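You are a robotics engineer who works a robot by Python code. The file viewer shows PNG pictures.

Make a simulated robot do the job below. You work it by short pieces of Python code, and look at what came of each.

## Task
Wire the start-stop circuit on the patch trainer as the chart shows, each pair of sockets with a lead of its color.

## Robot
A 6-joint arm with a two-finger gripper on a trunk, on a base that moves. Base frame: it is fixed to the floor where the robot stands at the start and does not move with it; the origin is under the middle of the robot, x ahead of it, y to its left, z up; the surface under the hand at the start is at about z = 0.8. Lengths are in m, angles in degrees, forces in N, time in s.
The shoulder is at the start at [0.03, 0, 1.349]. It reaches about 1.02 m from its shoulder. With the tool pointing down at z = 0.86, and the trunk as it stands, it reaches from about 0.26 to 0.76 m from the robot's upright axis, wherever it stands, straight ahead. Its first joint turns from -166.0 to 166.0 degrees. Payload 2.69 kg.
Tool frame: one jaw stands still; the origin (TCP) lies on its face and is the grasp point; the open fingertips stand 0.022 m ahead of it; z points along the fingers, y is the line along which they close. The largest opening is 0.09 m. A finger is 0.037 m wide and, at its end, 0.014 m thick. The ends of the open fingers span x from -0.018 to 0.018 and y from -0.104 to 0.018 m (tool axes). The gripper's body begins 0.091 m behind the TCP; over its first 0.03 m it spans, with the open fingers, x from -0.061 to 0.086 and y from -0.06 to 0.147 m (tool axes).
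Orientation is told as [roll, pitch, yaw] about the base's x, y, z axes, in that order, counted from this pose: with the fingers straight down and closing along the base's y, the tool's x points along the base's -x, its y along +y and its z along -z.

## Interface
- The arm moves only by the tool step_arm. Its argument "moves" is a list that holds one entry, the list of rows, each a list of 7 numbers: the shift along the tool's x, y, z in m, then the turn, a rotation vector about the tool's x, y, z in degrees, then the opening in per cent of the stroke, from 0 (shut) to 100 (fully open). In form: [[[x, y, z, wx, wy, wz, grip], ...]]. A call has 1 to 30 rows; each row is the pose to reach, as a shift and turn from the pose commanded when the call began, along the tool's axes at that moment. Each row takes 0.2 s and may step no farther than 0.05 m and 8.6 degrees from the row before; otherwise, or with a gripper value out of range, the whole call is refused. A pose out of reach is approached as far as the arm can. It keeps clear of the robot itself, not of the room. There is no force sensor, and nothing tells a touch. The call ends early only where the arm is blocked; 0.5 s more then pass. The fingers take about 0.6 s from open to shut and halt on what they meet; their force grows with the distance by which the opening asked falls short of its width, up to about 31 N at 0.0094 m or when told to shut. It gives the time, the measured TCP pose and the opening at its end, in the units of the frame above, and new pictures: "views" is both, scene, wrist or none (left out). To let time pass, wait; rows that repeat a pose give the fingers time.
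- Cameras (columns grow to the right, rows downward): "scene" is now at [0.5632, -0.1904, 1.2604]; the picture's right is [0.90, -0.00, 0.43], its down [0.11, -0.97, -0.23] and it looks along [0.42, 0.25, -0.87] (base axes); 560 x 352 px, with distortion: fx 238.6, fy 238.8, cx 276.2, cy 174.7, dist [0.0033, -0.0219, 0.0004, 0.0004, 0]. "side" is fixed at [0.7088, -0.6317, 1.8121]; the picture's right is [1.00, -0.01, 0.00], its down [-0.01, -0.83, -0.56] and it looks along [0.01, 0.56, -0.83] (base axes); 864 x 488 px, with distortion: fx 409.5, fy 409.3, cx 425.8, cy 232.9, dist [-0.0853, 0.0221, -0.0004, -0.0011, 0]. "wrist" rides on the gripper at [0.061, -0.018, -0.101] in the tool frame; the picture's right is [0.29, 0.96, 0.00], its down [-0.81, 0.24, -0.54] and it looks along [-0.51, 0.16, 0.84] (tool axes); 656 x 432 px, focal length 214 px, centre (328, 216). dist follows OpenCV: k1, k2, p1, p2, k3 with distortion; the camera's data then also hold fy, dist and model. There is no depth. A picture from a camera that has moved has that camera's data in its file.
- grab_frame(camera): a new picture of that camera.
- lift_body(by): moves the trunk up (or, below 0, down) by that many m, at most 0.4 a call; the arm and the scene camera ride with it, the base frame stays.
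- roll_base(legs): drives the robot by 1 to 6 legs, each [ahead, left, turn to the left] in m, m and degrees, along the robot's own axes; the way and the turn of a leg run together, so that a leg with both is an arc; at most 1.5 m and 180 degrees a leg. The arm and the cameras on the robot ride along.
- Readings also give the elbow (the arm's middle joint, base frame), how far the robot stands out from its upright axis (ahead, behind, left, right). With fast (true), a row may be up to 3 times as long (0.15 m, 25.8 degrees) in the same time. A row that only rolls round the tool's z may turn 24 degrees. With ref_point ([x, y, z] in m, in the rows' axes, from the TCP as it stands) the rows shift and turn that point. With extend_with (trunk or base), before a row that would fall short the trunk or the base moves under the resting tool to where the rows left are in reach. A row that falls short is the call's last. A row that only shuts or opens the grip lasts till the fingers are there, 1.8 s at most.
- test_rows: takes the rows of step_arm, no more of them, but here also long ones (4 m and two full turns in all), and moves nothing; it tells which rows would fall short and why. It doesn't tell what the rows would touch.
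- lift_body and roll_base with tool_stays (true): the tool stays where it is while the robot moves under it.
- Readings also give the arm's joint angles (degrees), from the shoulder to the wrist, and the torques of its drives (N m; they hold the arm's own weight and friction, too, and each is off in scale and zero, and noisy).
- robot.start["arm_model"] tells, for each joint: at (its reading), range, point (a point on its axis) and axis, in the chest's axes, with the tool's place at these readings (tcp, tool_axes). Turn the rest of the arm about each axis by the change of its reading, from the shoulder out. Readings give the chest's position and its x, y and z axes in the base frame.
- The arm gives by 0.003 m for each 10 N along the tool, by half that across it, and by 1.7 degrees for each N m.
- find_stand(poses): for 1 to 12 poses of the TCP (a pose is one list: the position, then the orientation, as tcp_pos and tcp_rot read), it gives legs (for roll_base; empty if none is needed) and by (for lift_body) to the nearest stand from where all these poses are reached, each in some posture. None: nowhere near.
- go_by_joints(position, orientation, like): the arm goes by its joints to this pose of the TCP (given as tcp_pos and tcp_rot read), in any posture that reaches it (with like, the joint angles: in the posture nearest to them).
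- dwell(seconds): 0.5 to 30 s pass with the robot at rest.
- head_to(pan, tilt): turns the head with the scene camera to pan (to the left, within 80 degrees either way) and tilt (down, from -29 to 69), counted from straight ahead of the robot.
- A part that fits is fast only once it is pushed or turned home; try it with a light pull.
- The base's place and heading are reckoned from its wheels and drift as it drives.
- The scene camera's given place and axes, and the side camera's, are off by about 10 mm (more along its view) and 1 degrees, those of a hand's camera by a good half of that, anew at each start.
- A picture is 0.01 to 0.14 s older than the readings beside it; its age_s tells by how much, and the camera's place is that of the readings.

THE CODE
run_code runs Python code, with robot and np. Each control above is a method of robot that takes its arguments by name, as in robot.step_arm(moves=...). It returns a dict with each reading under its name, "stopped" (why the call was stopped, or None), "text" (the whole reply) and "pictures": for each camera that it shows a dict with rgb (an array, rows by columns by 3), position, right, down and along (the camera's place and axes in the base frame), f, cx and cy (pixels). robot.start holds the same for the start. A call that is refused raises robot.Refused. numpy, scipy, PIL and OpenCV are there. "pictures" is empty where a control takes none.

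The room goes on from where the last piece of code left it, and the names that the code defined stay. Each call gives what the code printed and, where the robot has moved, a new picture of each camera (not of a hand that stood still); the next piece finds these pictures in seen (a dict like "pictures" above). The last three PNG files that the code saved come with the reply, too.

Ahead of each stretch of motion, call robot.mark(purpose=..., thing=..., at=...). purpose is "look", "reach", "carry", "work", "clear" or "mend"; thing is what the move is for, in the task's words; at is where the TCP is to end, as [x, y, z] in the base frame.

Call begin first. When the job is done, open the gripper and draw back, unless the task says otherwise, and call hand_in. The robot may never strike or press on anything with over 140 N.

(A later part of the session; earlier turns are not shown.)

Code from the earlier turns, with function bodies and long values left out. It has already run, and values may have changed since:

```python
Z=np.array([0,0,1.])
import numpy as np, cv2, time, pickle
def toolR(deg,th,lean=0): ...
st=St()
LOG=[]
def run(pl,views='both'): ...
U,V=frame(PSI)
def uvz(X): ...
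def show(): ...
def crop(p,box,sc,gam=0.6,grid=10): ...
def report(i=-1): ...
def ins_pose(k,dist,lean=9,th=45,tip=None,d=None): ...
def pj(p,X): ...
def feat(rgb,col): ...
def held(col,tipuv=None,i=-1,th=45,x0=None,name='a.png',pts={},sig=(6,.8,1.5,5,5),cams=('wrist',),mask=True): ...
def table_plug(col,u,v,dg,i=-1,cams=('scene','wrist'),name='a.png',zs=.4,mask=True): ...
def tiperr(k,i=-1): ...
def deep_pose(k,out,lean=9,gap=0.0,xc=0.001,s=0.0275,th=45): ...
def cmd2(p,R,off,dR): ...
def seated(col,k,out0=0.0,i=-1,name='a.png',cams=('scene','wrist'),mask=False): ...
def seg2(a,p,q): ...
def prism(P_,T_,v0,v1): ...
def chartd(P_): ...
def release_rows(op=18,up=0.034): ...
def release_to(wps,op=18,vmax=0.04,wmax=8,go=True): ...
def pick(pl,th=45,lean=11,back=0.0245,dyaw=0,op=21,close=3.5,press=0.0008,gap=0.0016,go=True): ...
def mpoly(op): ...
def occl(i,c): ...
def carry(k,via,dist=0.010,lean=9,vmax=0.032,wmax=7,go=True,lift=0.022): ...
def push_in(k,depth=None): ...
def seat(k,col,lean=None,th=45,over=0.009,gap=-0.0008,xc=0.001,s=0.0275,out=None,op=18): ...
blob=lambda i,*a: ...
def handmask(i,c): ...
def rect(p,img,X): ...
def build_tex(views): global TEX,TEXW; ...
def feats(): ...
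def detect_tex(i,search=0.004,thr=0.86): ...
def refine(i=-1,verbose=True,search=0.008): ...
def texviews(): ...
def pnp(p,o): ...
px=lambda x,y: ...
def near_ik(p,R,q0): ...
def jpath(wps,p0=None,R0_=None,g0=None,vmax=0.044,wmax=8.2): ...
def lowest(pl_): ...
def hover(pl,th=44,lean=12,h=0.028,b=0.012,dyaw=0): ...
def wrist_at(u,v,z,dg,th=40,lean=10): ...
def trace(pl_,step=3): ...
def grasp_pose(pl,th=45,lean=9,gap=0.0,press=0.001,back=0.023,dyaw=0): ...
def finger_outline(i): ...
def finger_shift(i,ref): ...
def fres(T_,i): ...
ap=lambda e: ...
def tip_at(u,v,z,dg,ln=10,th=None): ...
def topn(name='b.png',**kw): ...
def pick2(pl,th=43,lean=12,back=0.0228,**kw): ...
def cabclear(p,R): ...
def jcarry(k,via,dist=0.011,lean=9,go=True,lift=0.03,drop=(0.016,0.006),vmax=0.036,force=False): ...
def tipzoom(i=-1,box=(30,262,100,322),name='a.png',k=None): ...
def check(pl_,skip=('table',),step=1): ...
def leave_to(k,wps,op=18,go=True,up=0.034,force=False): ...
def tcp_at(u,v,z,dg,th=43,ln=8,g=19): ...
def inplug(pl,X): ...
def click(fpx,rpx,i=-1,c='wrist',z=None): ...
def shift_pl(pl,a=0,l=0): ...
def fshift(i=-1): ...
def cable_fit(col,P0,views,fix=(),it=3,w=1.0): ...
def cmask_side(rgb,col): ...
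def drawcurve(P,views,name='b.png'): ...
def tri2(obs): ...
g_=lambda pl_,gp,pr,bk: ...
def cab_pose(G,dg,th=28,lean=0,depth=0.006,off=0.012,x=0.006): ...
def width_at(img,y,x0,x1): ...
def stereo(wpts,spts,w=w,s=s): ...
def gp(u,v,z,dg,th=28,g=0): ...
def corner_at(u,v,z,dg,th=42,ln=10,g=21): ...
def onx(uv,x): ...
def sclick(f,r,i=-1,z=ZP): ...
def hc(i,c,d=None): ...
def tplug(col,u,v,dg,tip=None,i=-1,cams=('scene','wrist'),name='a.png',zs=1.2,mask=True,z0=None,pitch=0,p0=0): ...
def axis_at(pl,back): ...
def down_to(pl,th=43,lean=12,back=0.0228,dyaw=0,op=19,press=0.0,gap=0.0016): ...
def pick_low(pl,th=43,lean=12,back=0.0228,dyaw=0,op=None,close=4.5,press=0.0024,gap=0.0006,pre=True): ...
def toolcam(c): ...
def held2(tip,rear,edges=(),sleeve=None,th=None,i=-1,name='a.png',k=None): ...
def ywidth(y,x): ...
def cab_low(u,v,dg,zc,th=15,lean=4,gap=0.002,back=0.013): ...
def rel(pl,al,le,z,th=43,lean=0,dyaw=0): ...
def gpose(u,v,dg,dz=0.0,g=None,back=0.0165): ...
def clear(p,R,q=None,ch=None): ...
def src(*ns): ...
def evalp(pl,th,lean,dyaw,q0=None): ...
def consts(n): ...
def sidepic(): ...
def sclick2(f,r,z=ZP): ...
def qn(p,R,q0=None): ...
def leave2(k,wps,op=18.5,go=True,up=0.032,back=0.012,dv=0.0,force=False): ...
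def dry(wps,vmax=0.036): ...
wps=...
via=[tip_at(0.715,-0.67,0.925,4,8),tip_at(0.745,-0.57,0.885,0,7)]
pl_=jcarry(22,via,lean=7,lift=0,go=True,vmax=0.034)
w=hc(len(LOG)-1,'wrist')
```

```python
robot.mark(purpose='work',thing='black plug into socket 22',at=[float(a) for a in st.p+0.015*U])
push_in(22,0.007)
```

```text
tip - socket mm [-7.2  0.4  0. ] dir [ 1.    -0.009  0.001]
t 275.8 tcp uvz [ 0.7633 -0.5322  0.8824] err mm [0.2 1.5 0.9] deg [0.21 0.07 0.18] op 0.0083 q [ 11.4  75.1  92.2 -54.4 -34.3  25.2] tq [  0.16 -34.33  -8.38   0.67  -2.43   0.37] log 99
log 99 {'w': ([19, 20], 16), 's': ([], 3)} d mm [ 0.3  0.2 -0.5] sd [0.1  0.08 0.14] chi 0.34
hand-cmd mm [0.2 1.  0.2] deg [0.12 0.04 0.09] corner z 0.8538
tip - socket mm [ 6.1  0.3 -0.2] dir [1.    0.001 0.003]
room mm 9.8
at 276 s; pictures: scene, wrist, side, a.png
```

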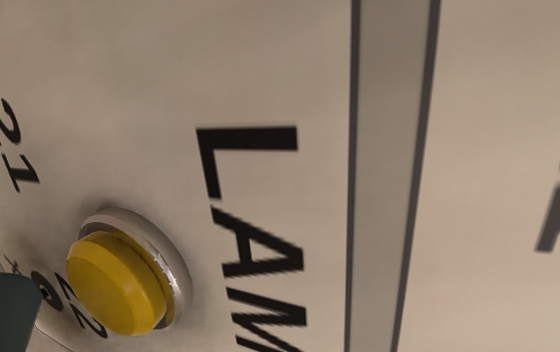

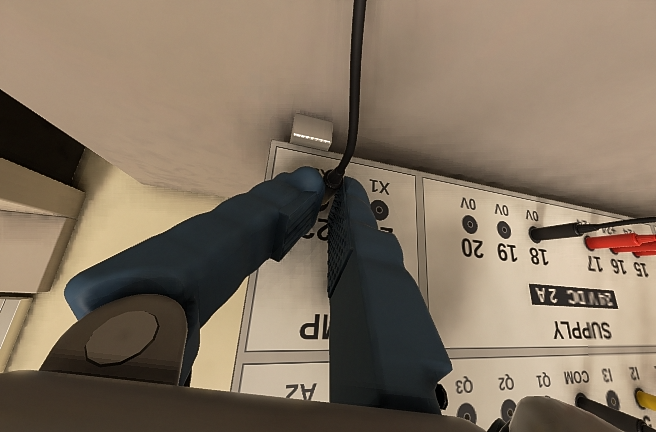

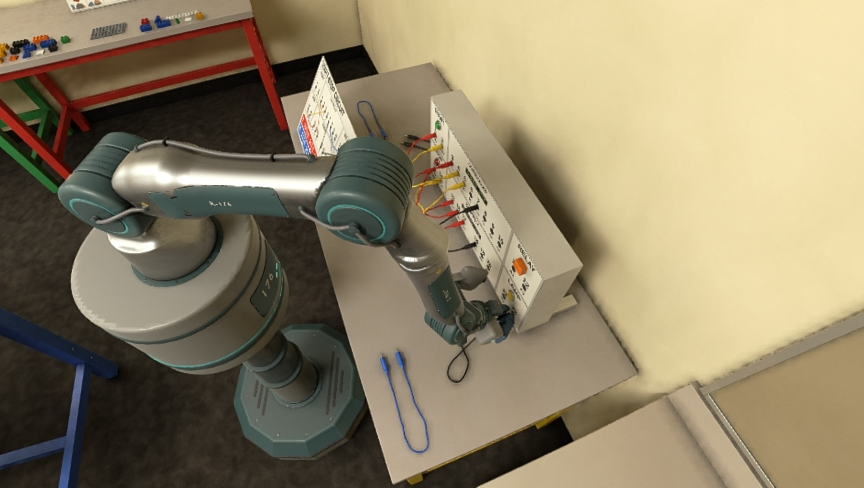

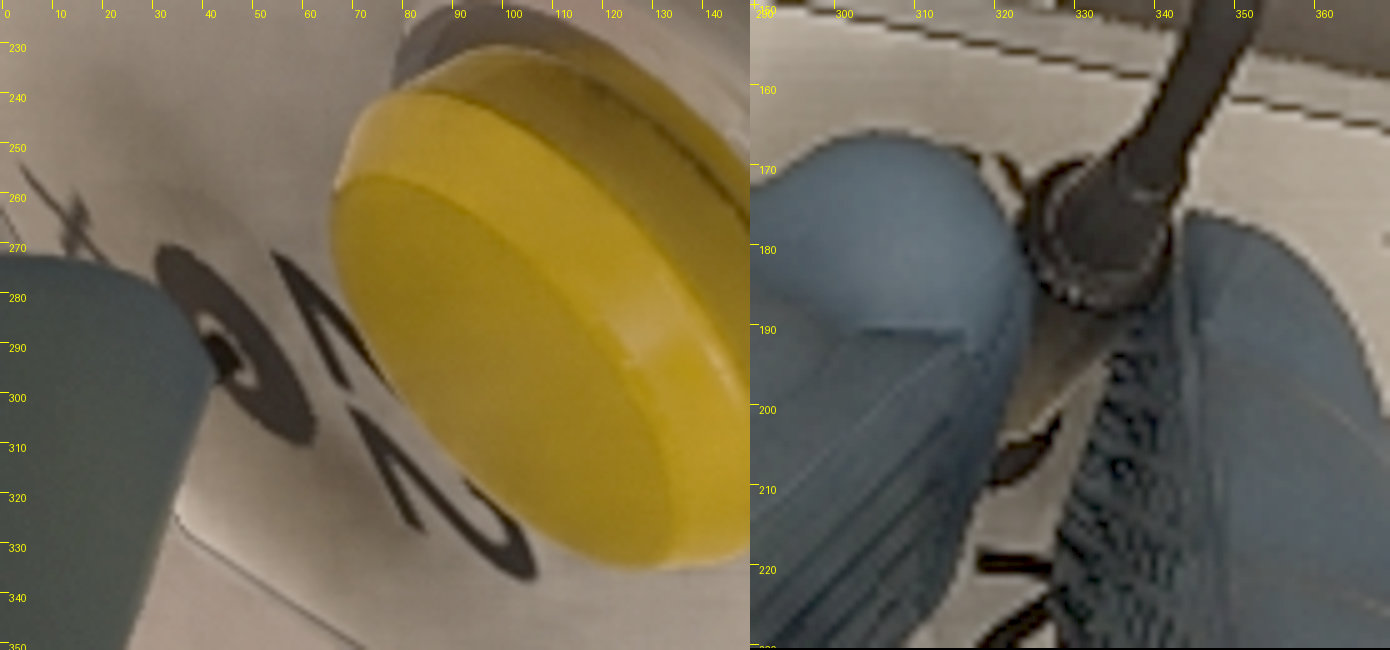

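```python
robot.mark(purpose='work',thing='press the black plug home in socket 22',at=[float(a) for a in deep_pose(22,0,lean=7)[0]])
seat(22,'k',lean=7,th=45,op=18.5)
```

```text
tip - socket mm [ 6.1  0.3 -0.2] dir [1.    0.001 0.003]
rows 13 clear (0.012, 'lamp', 'ffin') joint margin 40.4 max step 5.3 min|q5| 34.0 end q [ 11.  77.  93. -46. -38.  19.]
t 279.5 tcp uvz [ 0.7608 -0.532   0.8706] err mm [2.4 0.8 0.4] deg [ 0.04 -0.12  0.15] op 0.0101 q [ 11.1  77.   93.4 -45.  -38.6  18.9] tq [  0.72 -32.87  -3.76   0.58  -2.2    0.38] log 100
log 100 {'w': ([19, 20], 14), 's': ([], 3)} d mm [ 0.4  0.5 -0. ] sd [0.1  0.09 0.15] chi 0.44
hand-cmd mm [2.4 1.6 0.2] deg [ 0.13 -0.03  0.19] corner z 0.8427
  edges {'scene': 28, 'wrist': 23} median px 0.13 sd [0.1 0.3 0.4 0.1 0.1]
socket 22 gap mm 0.1 pitch,yaw [-0.6 -2.8] off [-0.1 -0.8]
at 280 s; pictures: scene, wrist, side, a.png
```

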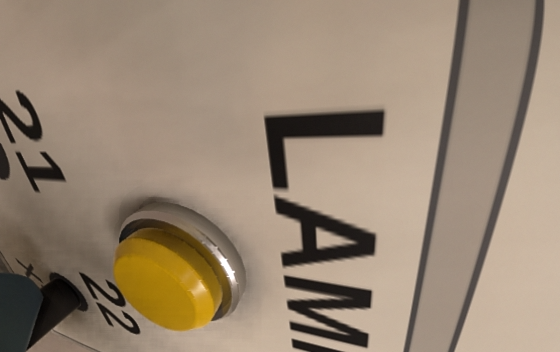

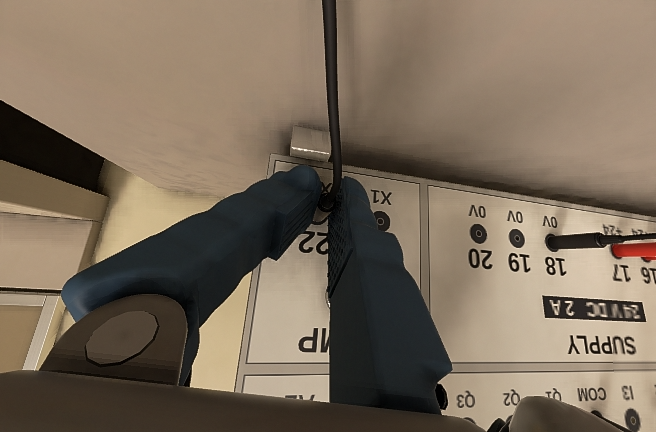

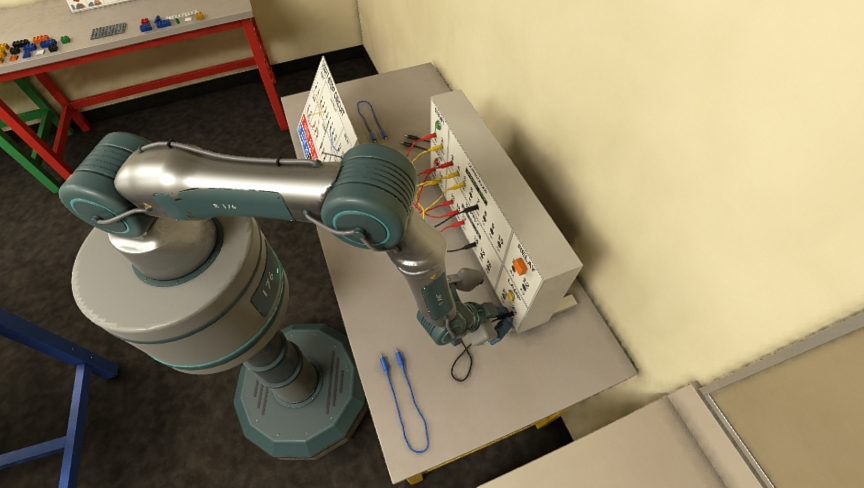

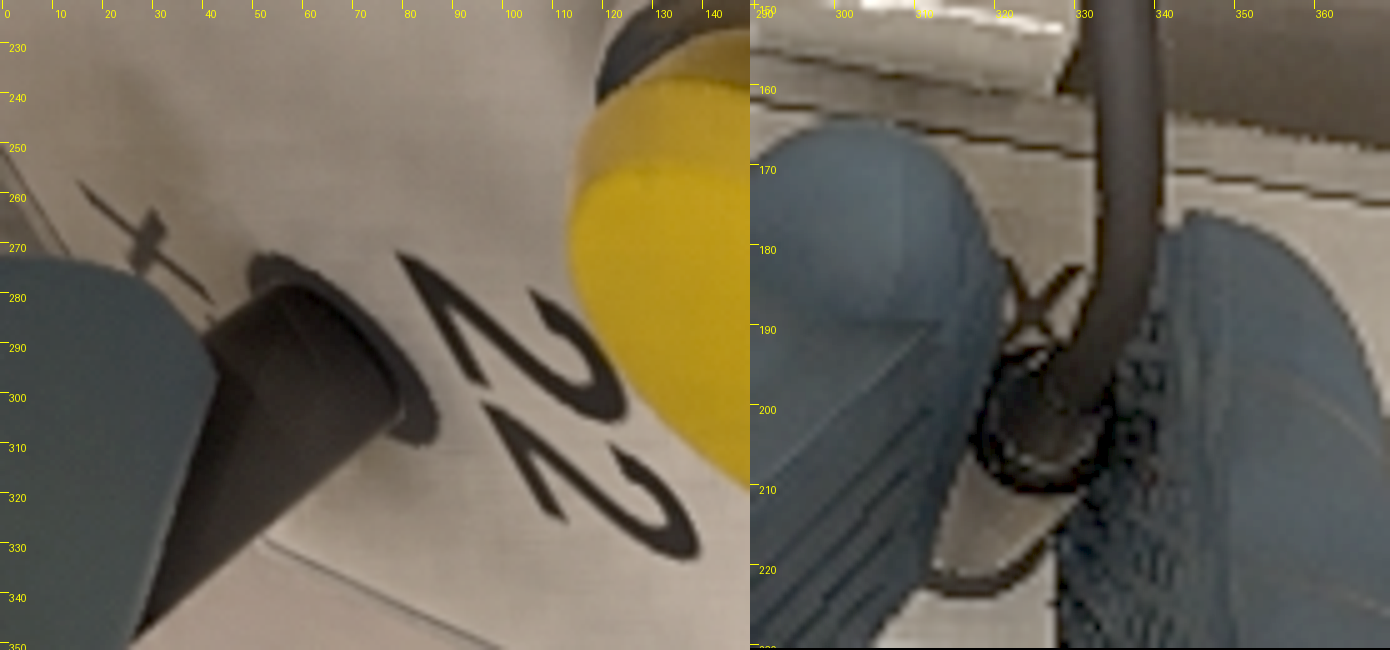

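```python
kb=(0.668,-0.42,78)
ph,Rh=hover(kb,th=42,lean=12,h=0.04,b=0.012,dyaw=0)
print(uvz(ph).round(3),evalp(kb,42,12,0))
wps=[tcp_at(0.69,-0.50,0.945,22,45,9),(ph+0.04*Z,toolR(68,42,12),20),(ph,Rh,20)]
pl_=leave2(22,wps,op=18.5,back=0.03,up=0.03,dv=0.0,go=False);trace(pl_,2)
for p,R,g in pl_[:5]: print(uvz(p+R@np.array([-.018,0.007,.022])).round(4))
```

```text
[ 0.658 -0.455  0.867] [([12.0, 88.0, 67.0, -138.0, -60.0, 42.0], 26, (0.019, 'table', 'mfin'))]
rows 11 clear (0.049, 'plug22', 'mfin') joint margin 24.9 max step 14.2 min|q5| 42.0 end q [  13.   83.   72. -139.  -60.   41.]
lowest finger z 0.873 first rows [[0.758, -0.532, 0.87], [0.742, -0.53, 0.883], [0.727, -0.538, 0.917]]
0 [ 0.758 -0.533  0.87 ] [ 11.  77.  93. -45. -38.  19.] (0.005, 'plug22', 'ffin')
2 [ 0.742 -0.53   0.883] [ 12.  75.  97. -45. -40.  17.] (0.025, 'plug22', 'ffin')
4 [ 0.716 -0.53   0.937] [ 16.  68. 103. -59. -42.  20.] (0.068, 'lamp', 'ffin')
6 [ 0.687 -0.495  0.945] [ 18.  67. 104. -80. -43.  26.] (0.079, 'lamp', 'mfin')
8 [ 0.67  -0.464  0.94 ] [ 17.  68. 100. -99. -46.  33.] (0.082, 'lamp', 'mfin')
10 [ 0.662 -0.452  0.927] [  16.   71.   92. -117.  -51.   39.] (0.077, 'lamp', 'mfin')
12 [ 0.658 -0.455  0.905] [  14.   76.   82. -132.  -56.   41.] (0.064, 'lamp', 'mfin')
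14 [ 0.658 -0.455  0.867] [  13.   83.   72. -139.  -60.   41.] (0.041, 'plug22', 'mfin')
[ 0.7867 -0.5255  0.8683]
[ 0.7867 -0.5246  0.8685]
[ 0.7705 -0.5226  0.881 ]
[ 0.7551 -0.5304  0.9153]
[ 0.7429 -0.5184  0.9356]
at 280 s; pictures: none, as the robot has not moved
```

```python
robot.mark(purpose='reach',thing='black lead for 20-22, second plug',at=[float(a) for a in ph])
pl_=leave2(22,wps,op=18.5,back=0.03,up=0.03,dv=0.0,go=True)
```

```text
rows 11 clear (0.049, 'plug22', 'mfin') joint margin 24.9 max step 14.2 min|q5| 42.0 end q [  13.   83.   72. -139.  -60.   41.]
lowest finger z 0.873 first rows [[0.758, -0.532, 0.87], [0.742, -0.53, 0.883], [0.727, -0.538, 0.917]]
t 283.5 tcp uvz [ 0.658  -0.4545  0.8677] err mm [-0.3  0.6  0.9] deg [0.24 0.01 0.05] op 0.0171 q [  13.1   82.    73.3 -138.8  -60.1   40.9] tq [ -1.62 -33.28  -5.37   0.56  -1.75   0.34] log 101
log 101 {'w': ([], 4), 's': ([8, 19], 21)} d mm [-1.2  0.3  0.1] sd [0.21 0.17 0.29] chi 0.94
hand-cmd mm [-1.1  1.1  1.2] deg [ 0.16  0.14 -0.3 ] corner z 0.8408
at 284 s; pictures: scene, wrist, side
```

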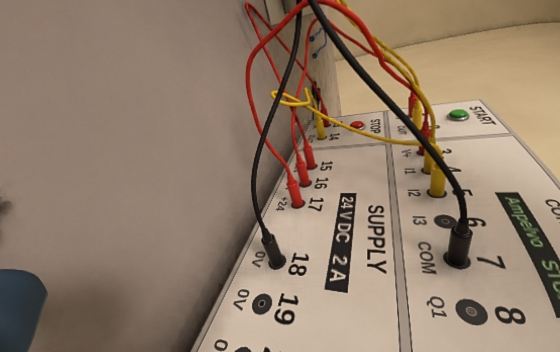

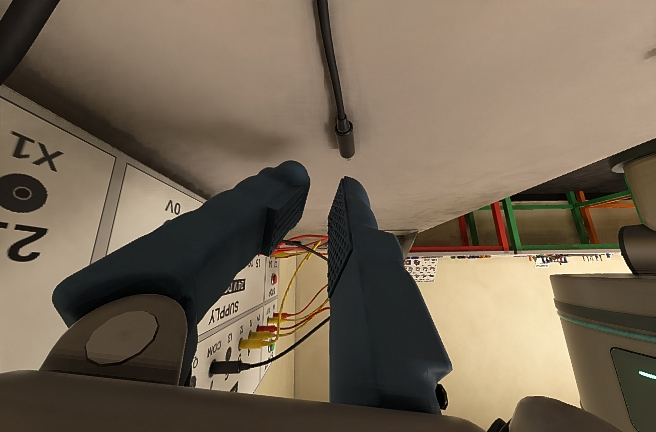

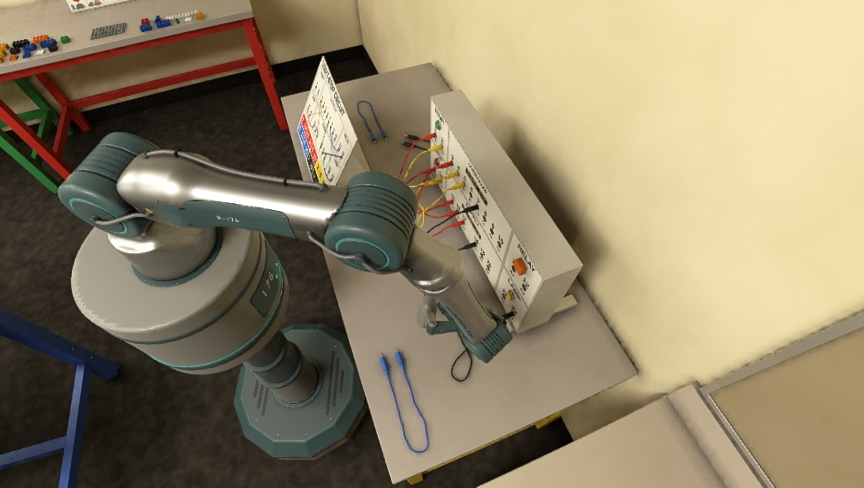

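```python
w=hc(len(LOG)-1,'wrist')
crop(w,(320,100,370,170),12,0.45,5).save('b.png')
c0=click((346.8,152),(343.8,128));print(c0)
pl=tplug('k',*c0,cams=('wrist',),zs=0.05)
```

```text
click len 0.0312
(np.float64(0.643054080347321), np.float64(-0.41704050650420776), 98.16770329926878)
  edges {'wrist': 73} median px 0.2 sd [0.1 0.2 0.3 0.1 0. ]
plug u,v,dir,z,pitch [ 0.6429 -0.4181 99.0154  0.8066  0.0005] moved [-0.1 -1.   0.8 -0.   0. ]
at 284 s; pictures: b.png, a.png
```

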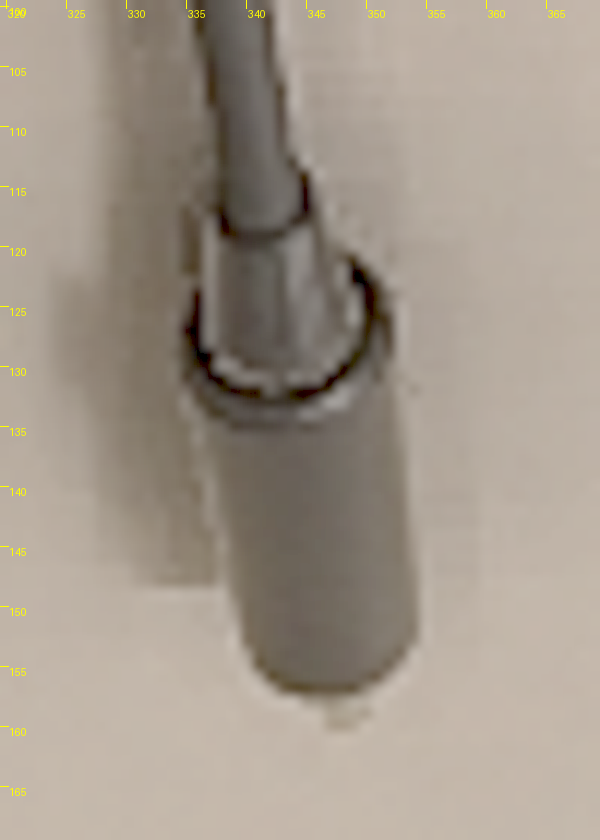

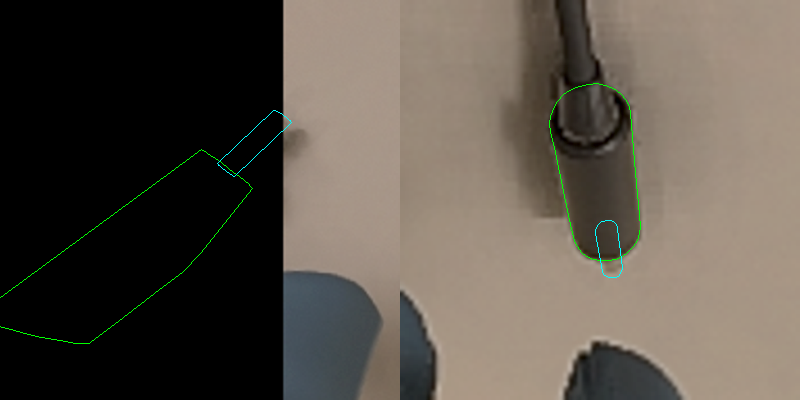

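```python
for dy in (0,-8,-14): print(dy,evalp(pl,42,12,dy))
kw=dict(th=42,lean=12,back=0.0232,dyaw=-9,gap=0.0018,press=0.0029)
pg,Rg=grasp_pose(pl,**kw)
robot.mark(purpose='reach',thing='black lead for 20-22, second plug',at=[float(a) for a in pg])
pick2(pl,op=22,**kw)
```

```text
0 [([9.0, 91.0, 58.0, -152.0, -69.0, 38.0], 12, (0.019, 'plug22', 'body'))]
-8 [([10.0, 89.0, 63.0, -147.0, -65.0, 39.0], 17, (0.019, 'table', 'mfin'))]
-14 [([11.0, 88.0, 66.0, -143.0, -62.0, 40.0], 21, (0.019, 'table', 'mfin'))]
rows 7 clear (0.016, 'table', 'mfin') joint margin 17.2 max step 3.6 min|q5| 61.0 end q [  11.   90.   63. -147.  -65.   39.]
t 285.3 tcp uvz [ 0.6462 -0.4425  0.8268] err mm [-0.   0.9  3.1] deg [0.16 0.09 0.11] op 0.0087 q [  10.5   88.9   64.1 -146.7  -64.3   38.7] tq [ -0.2  -30.28  -6.33  -0.02  -0.76   0.4 ] log 102
log 102 {'w': ([], 1), 's': ([6], 10)} d mm [-0.1  0.1 -0.1] sd [0.45 0.35 0.27] chi 0.87
hand-cmd mm [-0.   0.9  2.5] deg [ 0.15  0.18 -0.16] corner z 0.799
at 285 s; pictures: scene, wrist, side, a.png
```

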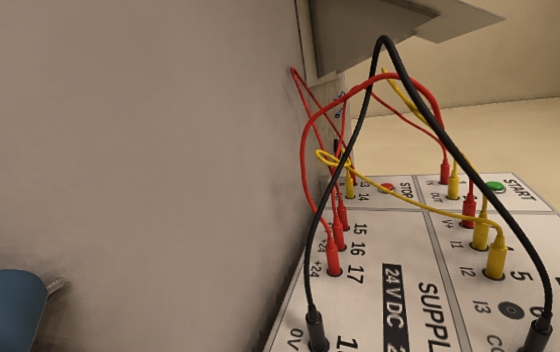

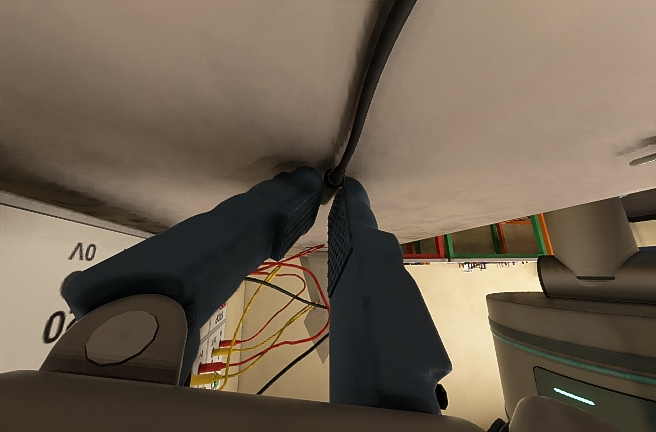

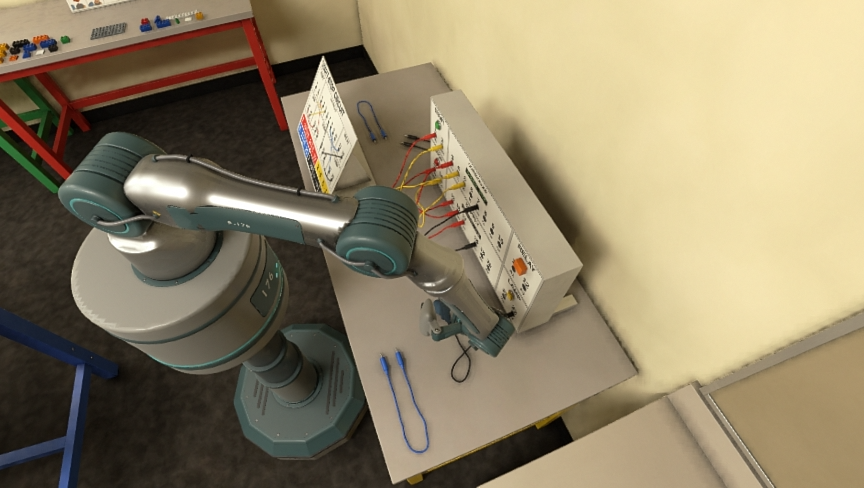

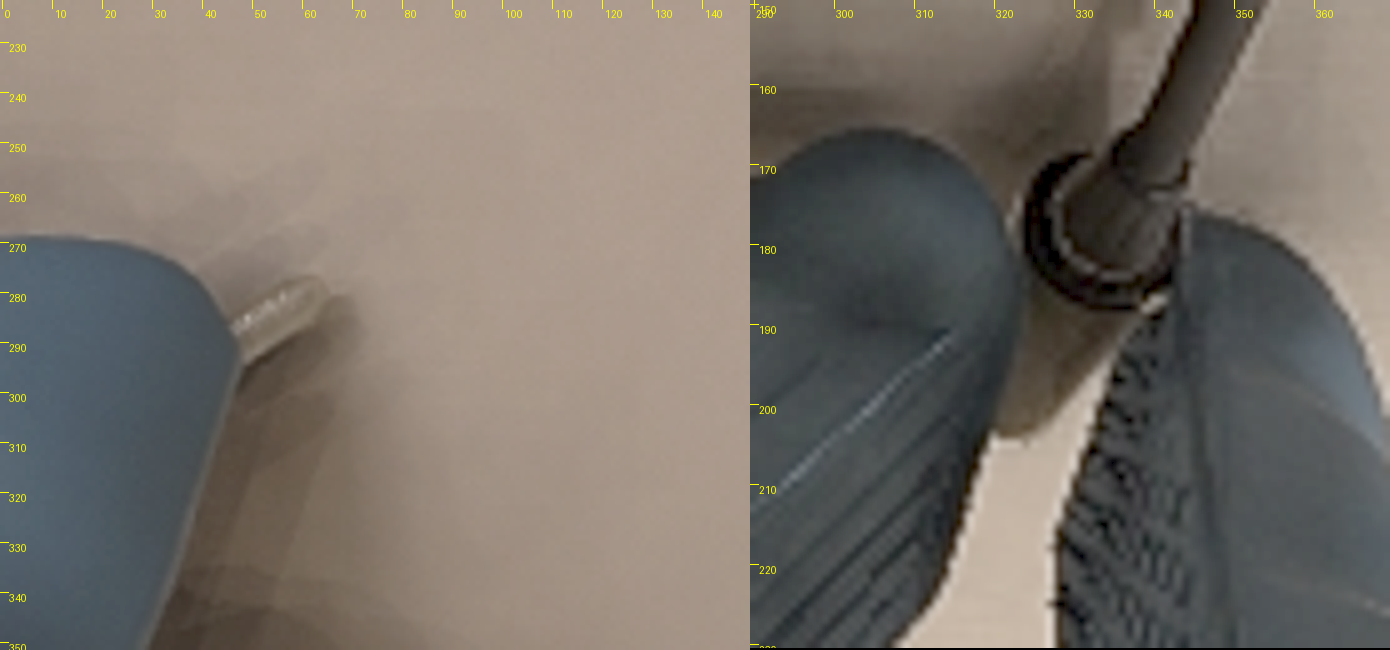

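```python
s_=fshift()
x=held2(np.array((64.5,277.8))-s_,(333.2,178.7),[(329,199.5),(333,194.5)],(339.8,169.3),th=42)
for k in (20,19):
  for ln in (6,9,12,15):
    p,R=ins_pose(k,-0.008,ln,42);q=qn(p,R);c1=clear(p,R,q,st.ch)
    o=[]
    for th in (45,41,38):
        p,R=deep_pose(k,-0.003,lean=ln,th=th);q=qn(p,R);o.append(clear(p,R,q,st.ch))
    print(k,ln,c1,o)
```

```text
scene shift (array([ 5.8685, -4.5166]), np.float64(0.2220993095483396))
held x [-2.7 -0.1  4.4 -0.  -3.3] sd [0.2 0.1 0.2 0.4 0.4] res [-0.  -0.  -0.2 -0.1  0.2 -0.1  0.4 -0.6] room 0.0079 dir [ 0.053  0.999 -0.013]
20 6 (0.013, 'plug7', 'head') [(0.017, 'plug7', 'head'), (0.009, 'plug7', 'head'), (0.004, 'plug7', 'head')]
20 9 (0.016, 'plug7', 'head') [(0.018, 'plug7', 'head'), (0.012, 'plug7', 'head'), (0.007, 'plug7', 'head')]
20 12 (0.021, 'plug7', 'head') [(0.021, 'plug7', 'head'), (0.015, 'plug7', 'head'), (0.011, 'plug7', 'head')]
20 15 (0.024, 'trainer', 'mfin') [(0.024, 'plug7', 'head'), (0.02, 'plug7', 'head'), (0.017, 'plug7', 'head')]
19 6 (0.004, 'plug7', 'head') [(0.009, 'plug18', 'ffin'), (0.003, 'plug7', 'head'), (-0.003, 'plug7', 'head')]
19 9 (0.003, 'plug7', 'head') [(0.01, 'plug18', 'ffin'), (0.001, 'plug7', 'head'), (-0.005, 'plug7', 'head')]
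19 12 (0.003, 'plug7', 'head') [(0.008, 'plug7', 'head'), (-0.0, 'plug7', 'head'), (-0.006, 'plug7', 'head')]
19 15 (0.004, 'plug7', 'head') [(0.007, 'plug7', 'head'), (-0.001, 'plug7', 'head'), (-0.007, 'plug7', 'head')]
at 285 s; pictures: a.png
```

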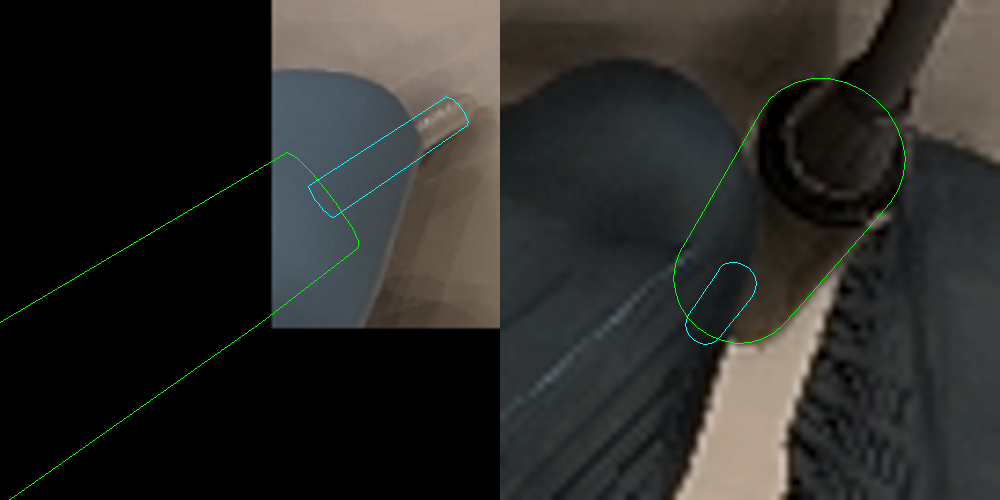

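```python
via=[tip_at(0.675,-0.425,0.865,62,12),tip_at(0.73,-0.415,0.885,18,12)]
pl_=jcarry(20,via,lean=12,lift=0.025,go=False,vmax=0.034);trace(pl_,2)
robot.mark(purpose='carry',thing='black plug to socket 20',at=[float(a) for a in ins_pose(20,0.011,12,st.th)[0]])
pl_=jcarry(20,via,lean=12,lift=0.025,go=True,vmax=0.034)
```

```text
rows 14 clear (0.033, 'table', 'mfin') joint margin 17.1 max step 13.4 min|q5| 42.0 end q [ -1.  74. 103. -37. -42.  20.]
0 [ 0.648 -0.444  0.84 ] [  11.   87.   65. -147.  -65.   39.] (0.033, 'table', 'mfin')
2 [ 0.649 -0.449  0.872] [  13.   81.   77. -137.  -58.   39.] (0.054, 'plug22', 'mfin')
4 [ 0.656 -0.454  0.884] [  15.   77.   85. -124.  -52.   40.] (0.062, 'plug22', 'mfin')
6 [ 0.665 -0.435  0.897] [  15.   74.   94. -106.  -47.   36.] (0.075, 'plug22', 'mfin')
8 [ 0.674 -0.419  0.902] [ 12.  71. 104. -81. -43.  27.] (0.088, 'lamp', 'mfin')
10 [ 0.708 -0.423  0.903] [  7.  70. 107. -56. -42.  21.] (0.066, 'lamp', 'mfin')
12 [ 0.735 -0.393  0.885] [ -0.  73. 106. -37. -43.  19.] (0.045, 'plug7', 'head')
13 [ 0.748 -0.395  0.882] [ -1.  74. 103. -37. -42.  20.] (0.035, 'plug7', 'head')
rows 14 clear (0.033, 'table', 'mfin') joint margin 17.1 max step 13.4 min|q5| 42.0 end q [ -1.  74. 103. -37. -42.  20.]
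t 289.1 tcp uvz [ 0.7477 -0.394   0.8803] err mm [-0.3  0.5 -1.5] deg [-0.1 -0.1  0.1] op 0.0087 q [ -1.   73.4 104.3 -36.3 -42.3  19. ] tq [ -0.3  -30.44  -3.68   0.08  -2.22   0.36] log 103
log 103 {'w': ([21, 6], 16), 's': ([19, 20], 9)} d mm [0.6 0.2 0.6] sd [0.05 0.05 0.08] chi 0.63
hand-cmd mm [-0.5  1.1 -0.2] deg [-0.14  0.04  0.09] corner z 0.8544
at 289 s; pictures: scene, wrist, side, a.png
```

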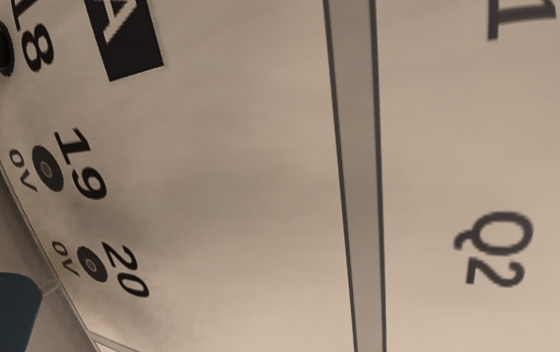

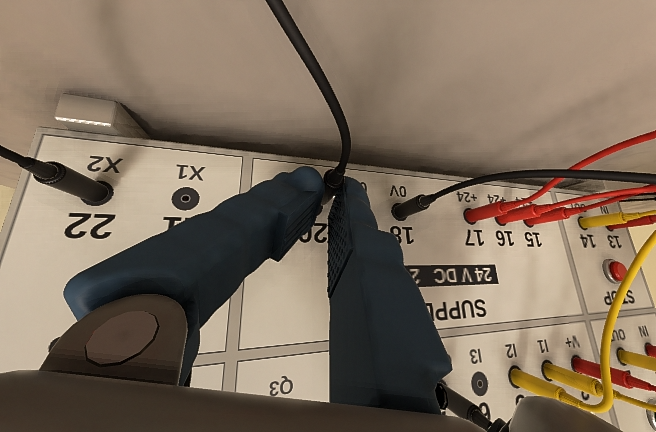

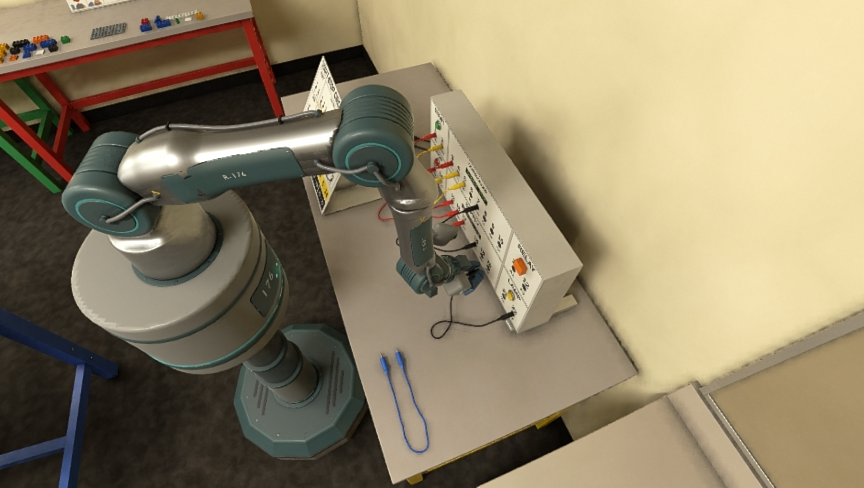

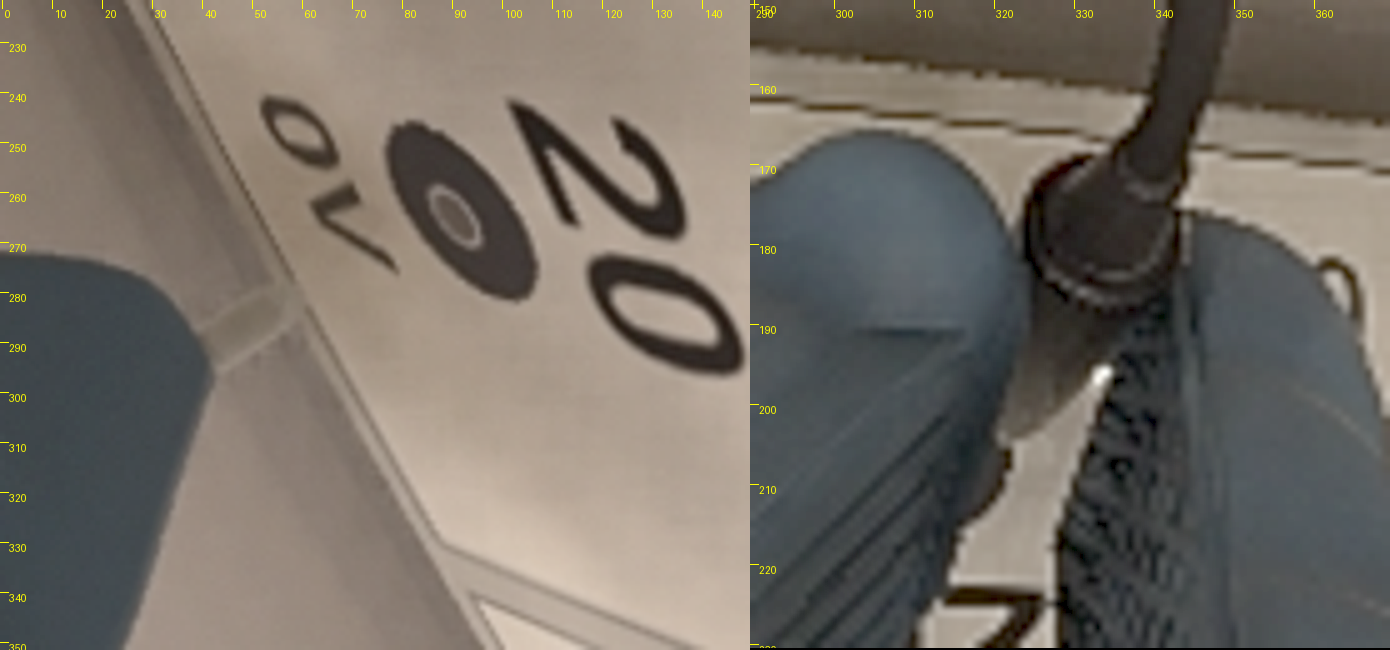

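```python
w=hc(len(LOG)-1,'wrist')
crop(w,(310,156,356,210),14,0.45,5).save('b.png')
tipzoom(name='c.png')
x=held2(np.array((59,280.3)),(333.1,178.9),[(329,199.3),(333,194.5)],(339.6,169.3),th=42,k=20)
```

```text
model tip px [ 58.6 282.3]
held x [-2.2  0.   4.1 -0.5 -3.1] sd [0.2 0.1 0.2 0.4 0.4] res [ 0.   0.  -0.2 -0.4  0.1  0.4  0.1 -0.4] room 0.0085 dir [ 1.     0.007 -0.008]
tip - 20 [-11.    1.5  -0.7]
at 289 s; pictures: b.png, c.png, a.png
```

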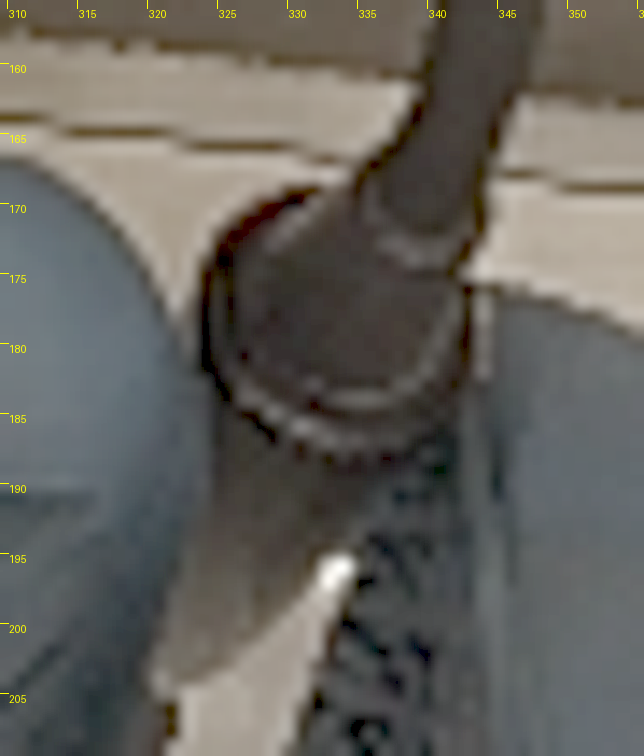

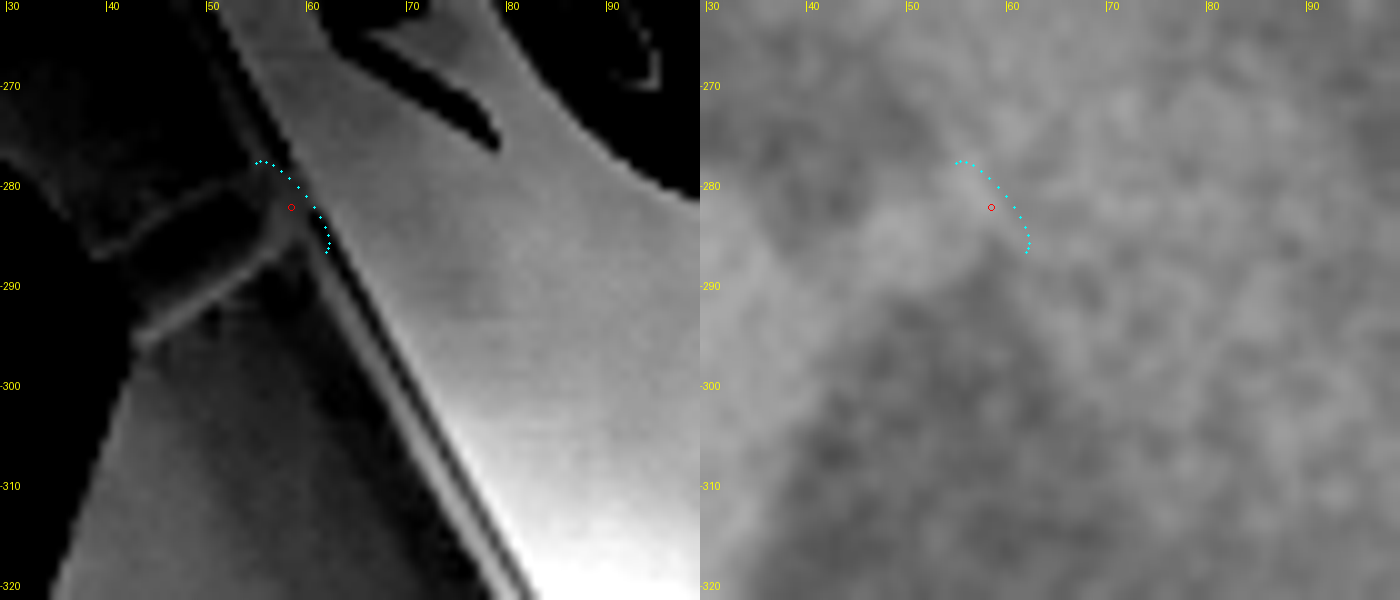

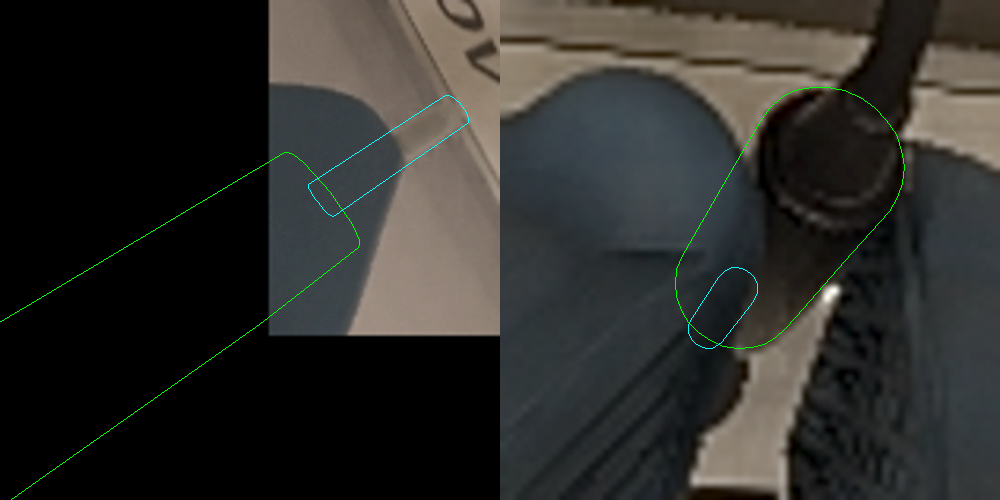

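```python
x=held2(np.array((58.8,280.8)),(333.1,178.9),[(329,199.3),(333,194.5)],(339.6,169.3),th=42,k=20,name=None)
robot.mark(purpose='work',thing='black plug into socket 20',at=[float(a) for a in st.p+0.018*U])
push_in(20,0.007)
```

```text
held x [-2.3  0.   4.2 -0.5 -3.1] sd [0.2 0.1 0.2 0.4 0.4] res [ 0.  -0.  -0.2 -0.4  0.1  0.4  0.2 -0.4] room 0.0084 dir [ 1.     0.006 -0.008]
tip - 20 [-11.2   1.4  -0.6]
tip - socket mm [-11.2   1.4  -0.6] dir [ 1.     0.006 -0.008]
t 290.4 tcp uvz [ 0.7665 -0.3955  0.8813] err mm [-1.1  0.2 -0.8] deg [0.03 0.22 0.11] op 0.0087 q [ -1.5  73.9 101.1 -37.5 -40.5  21.7] tq [ -0.93 -34.86  -7.96   0.59  -3.     0.5 ] log 104
log 104 {'w': ([21, 6], 17), 's': ([], 1)} d mm [-0.1  0.4  0.4] sd [0.09 0.07 0.07] chi 0.74
hand-cmd mm [-1.4  0.4 -0.2] deg [0.06 0.19 0.06] corner z 0.8547
tip - socket mm [ 7.6 -0.7 -0.1] dir [ 1.    -0.    -0.003]
room mm 8.4
at 290 s; pictures: scene, wrist, side, a.png
```

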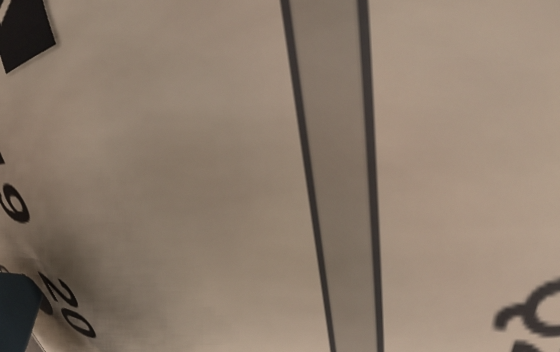

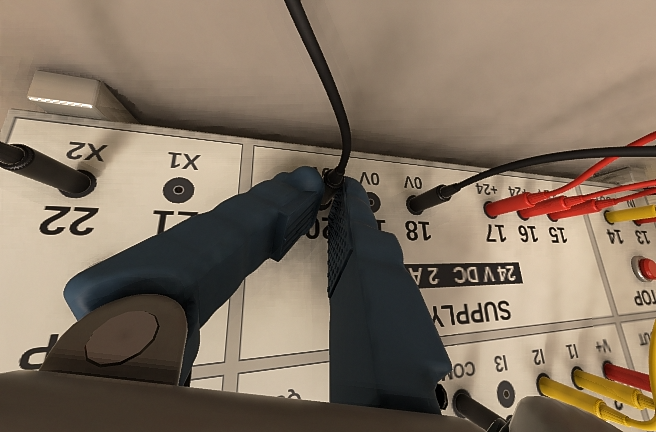

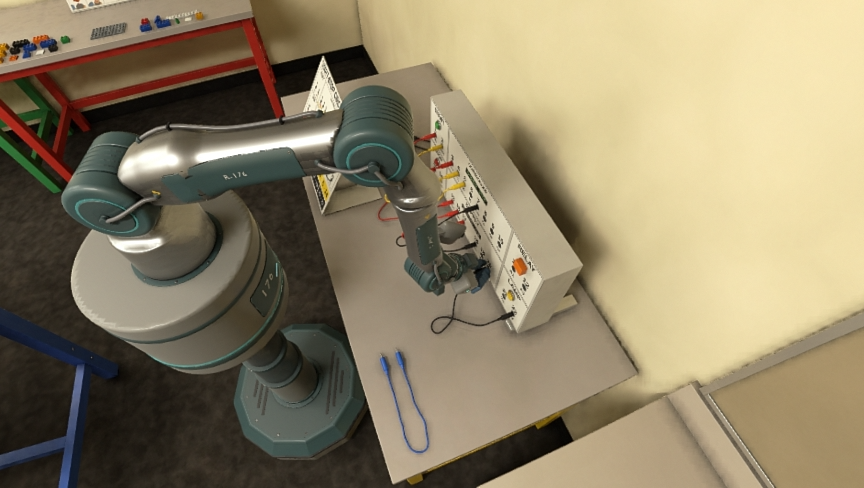

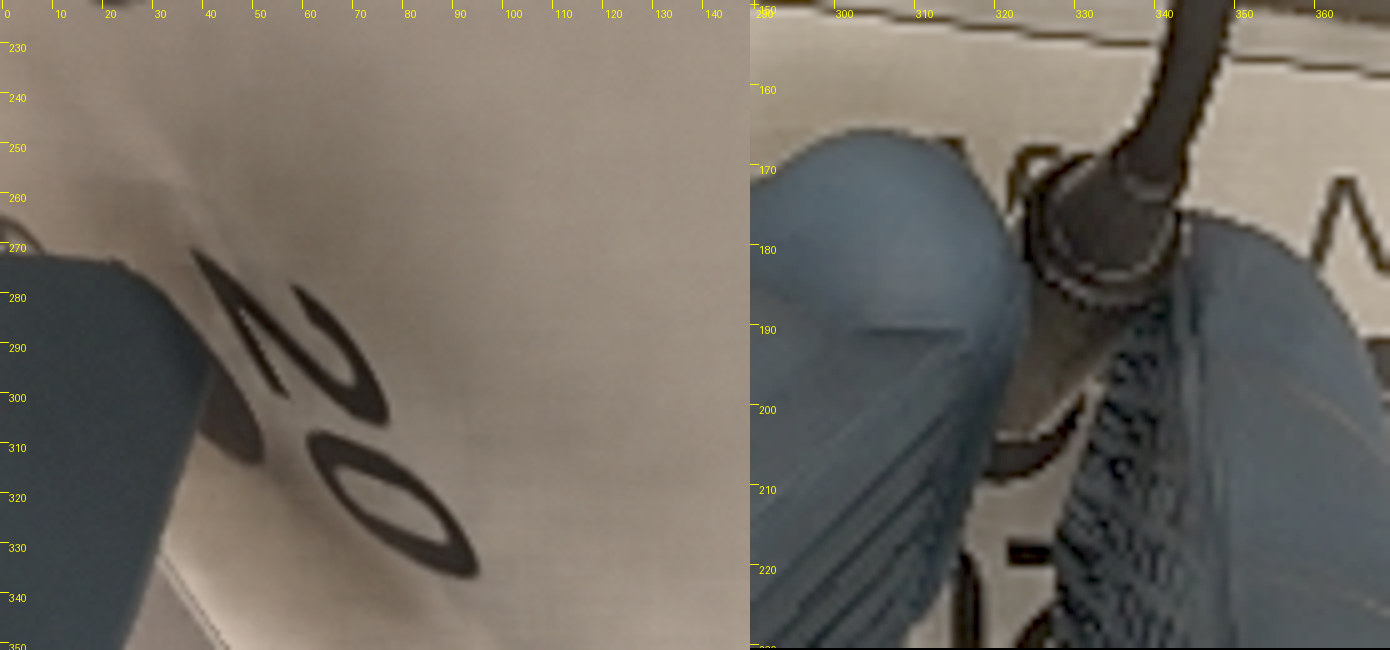

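```python
robot.mark(purpose='work',thing='press the black plug home in socket 20',at=[float(a) for a in deep_pose(20,0,lean=11)[0]])
seat(20,'k',lean=11,th=45,op=18.5)
```

```text
tip - socket mm [ 7.6 -0.7 -0.1] dir [ 1.    -0.    -0.003]
rows 13 clear (0.016, 'plug7', 'head') joint margin 41.8 max step 4.5 min|q5| 40.0 end q [ -2.  76. 101. -30. -44.  17.]
t 294.0 tcp uvz [ 0.7644 -0.3924  0.8709] err mm [ 2.9  1.4 -0.2] deg [-0.06 -0.02  0.64] op 0.0109 q [ -2.6  75.7 101.9 -29.8 -44.3  17. ] tq [  0.99 -29.34  -3.2    0.94  -1.11   0.32] log 105
log 105 {'w': ([], 15), 's': ([], 2)} d mm [-0.  -0.1  0.1] sd [0.09 0.09 0.08] chi 0.8
hand-cmd mm [ 2.4  1.3 -0.1] deg [-0.   -0.01  0.57] corner z 0.8438
  edges {'scene': 22, 'wrist': 31} median px 0.18 sd [0.1 0.3 0.4 0.1 0.1]
socket 20 gap mm 0.0 pitch,yaw [-0.8 -1.8] off [-0.3 -0.7]
at 294 s; pictures: scene, wrist, side, a.png
```

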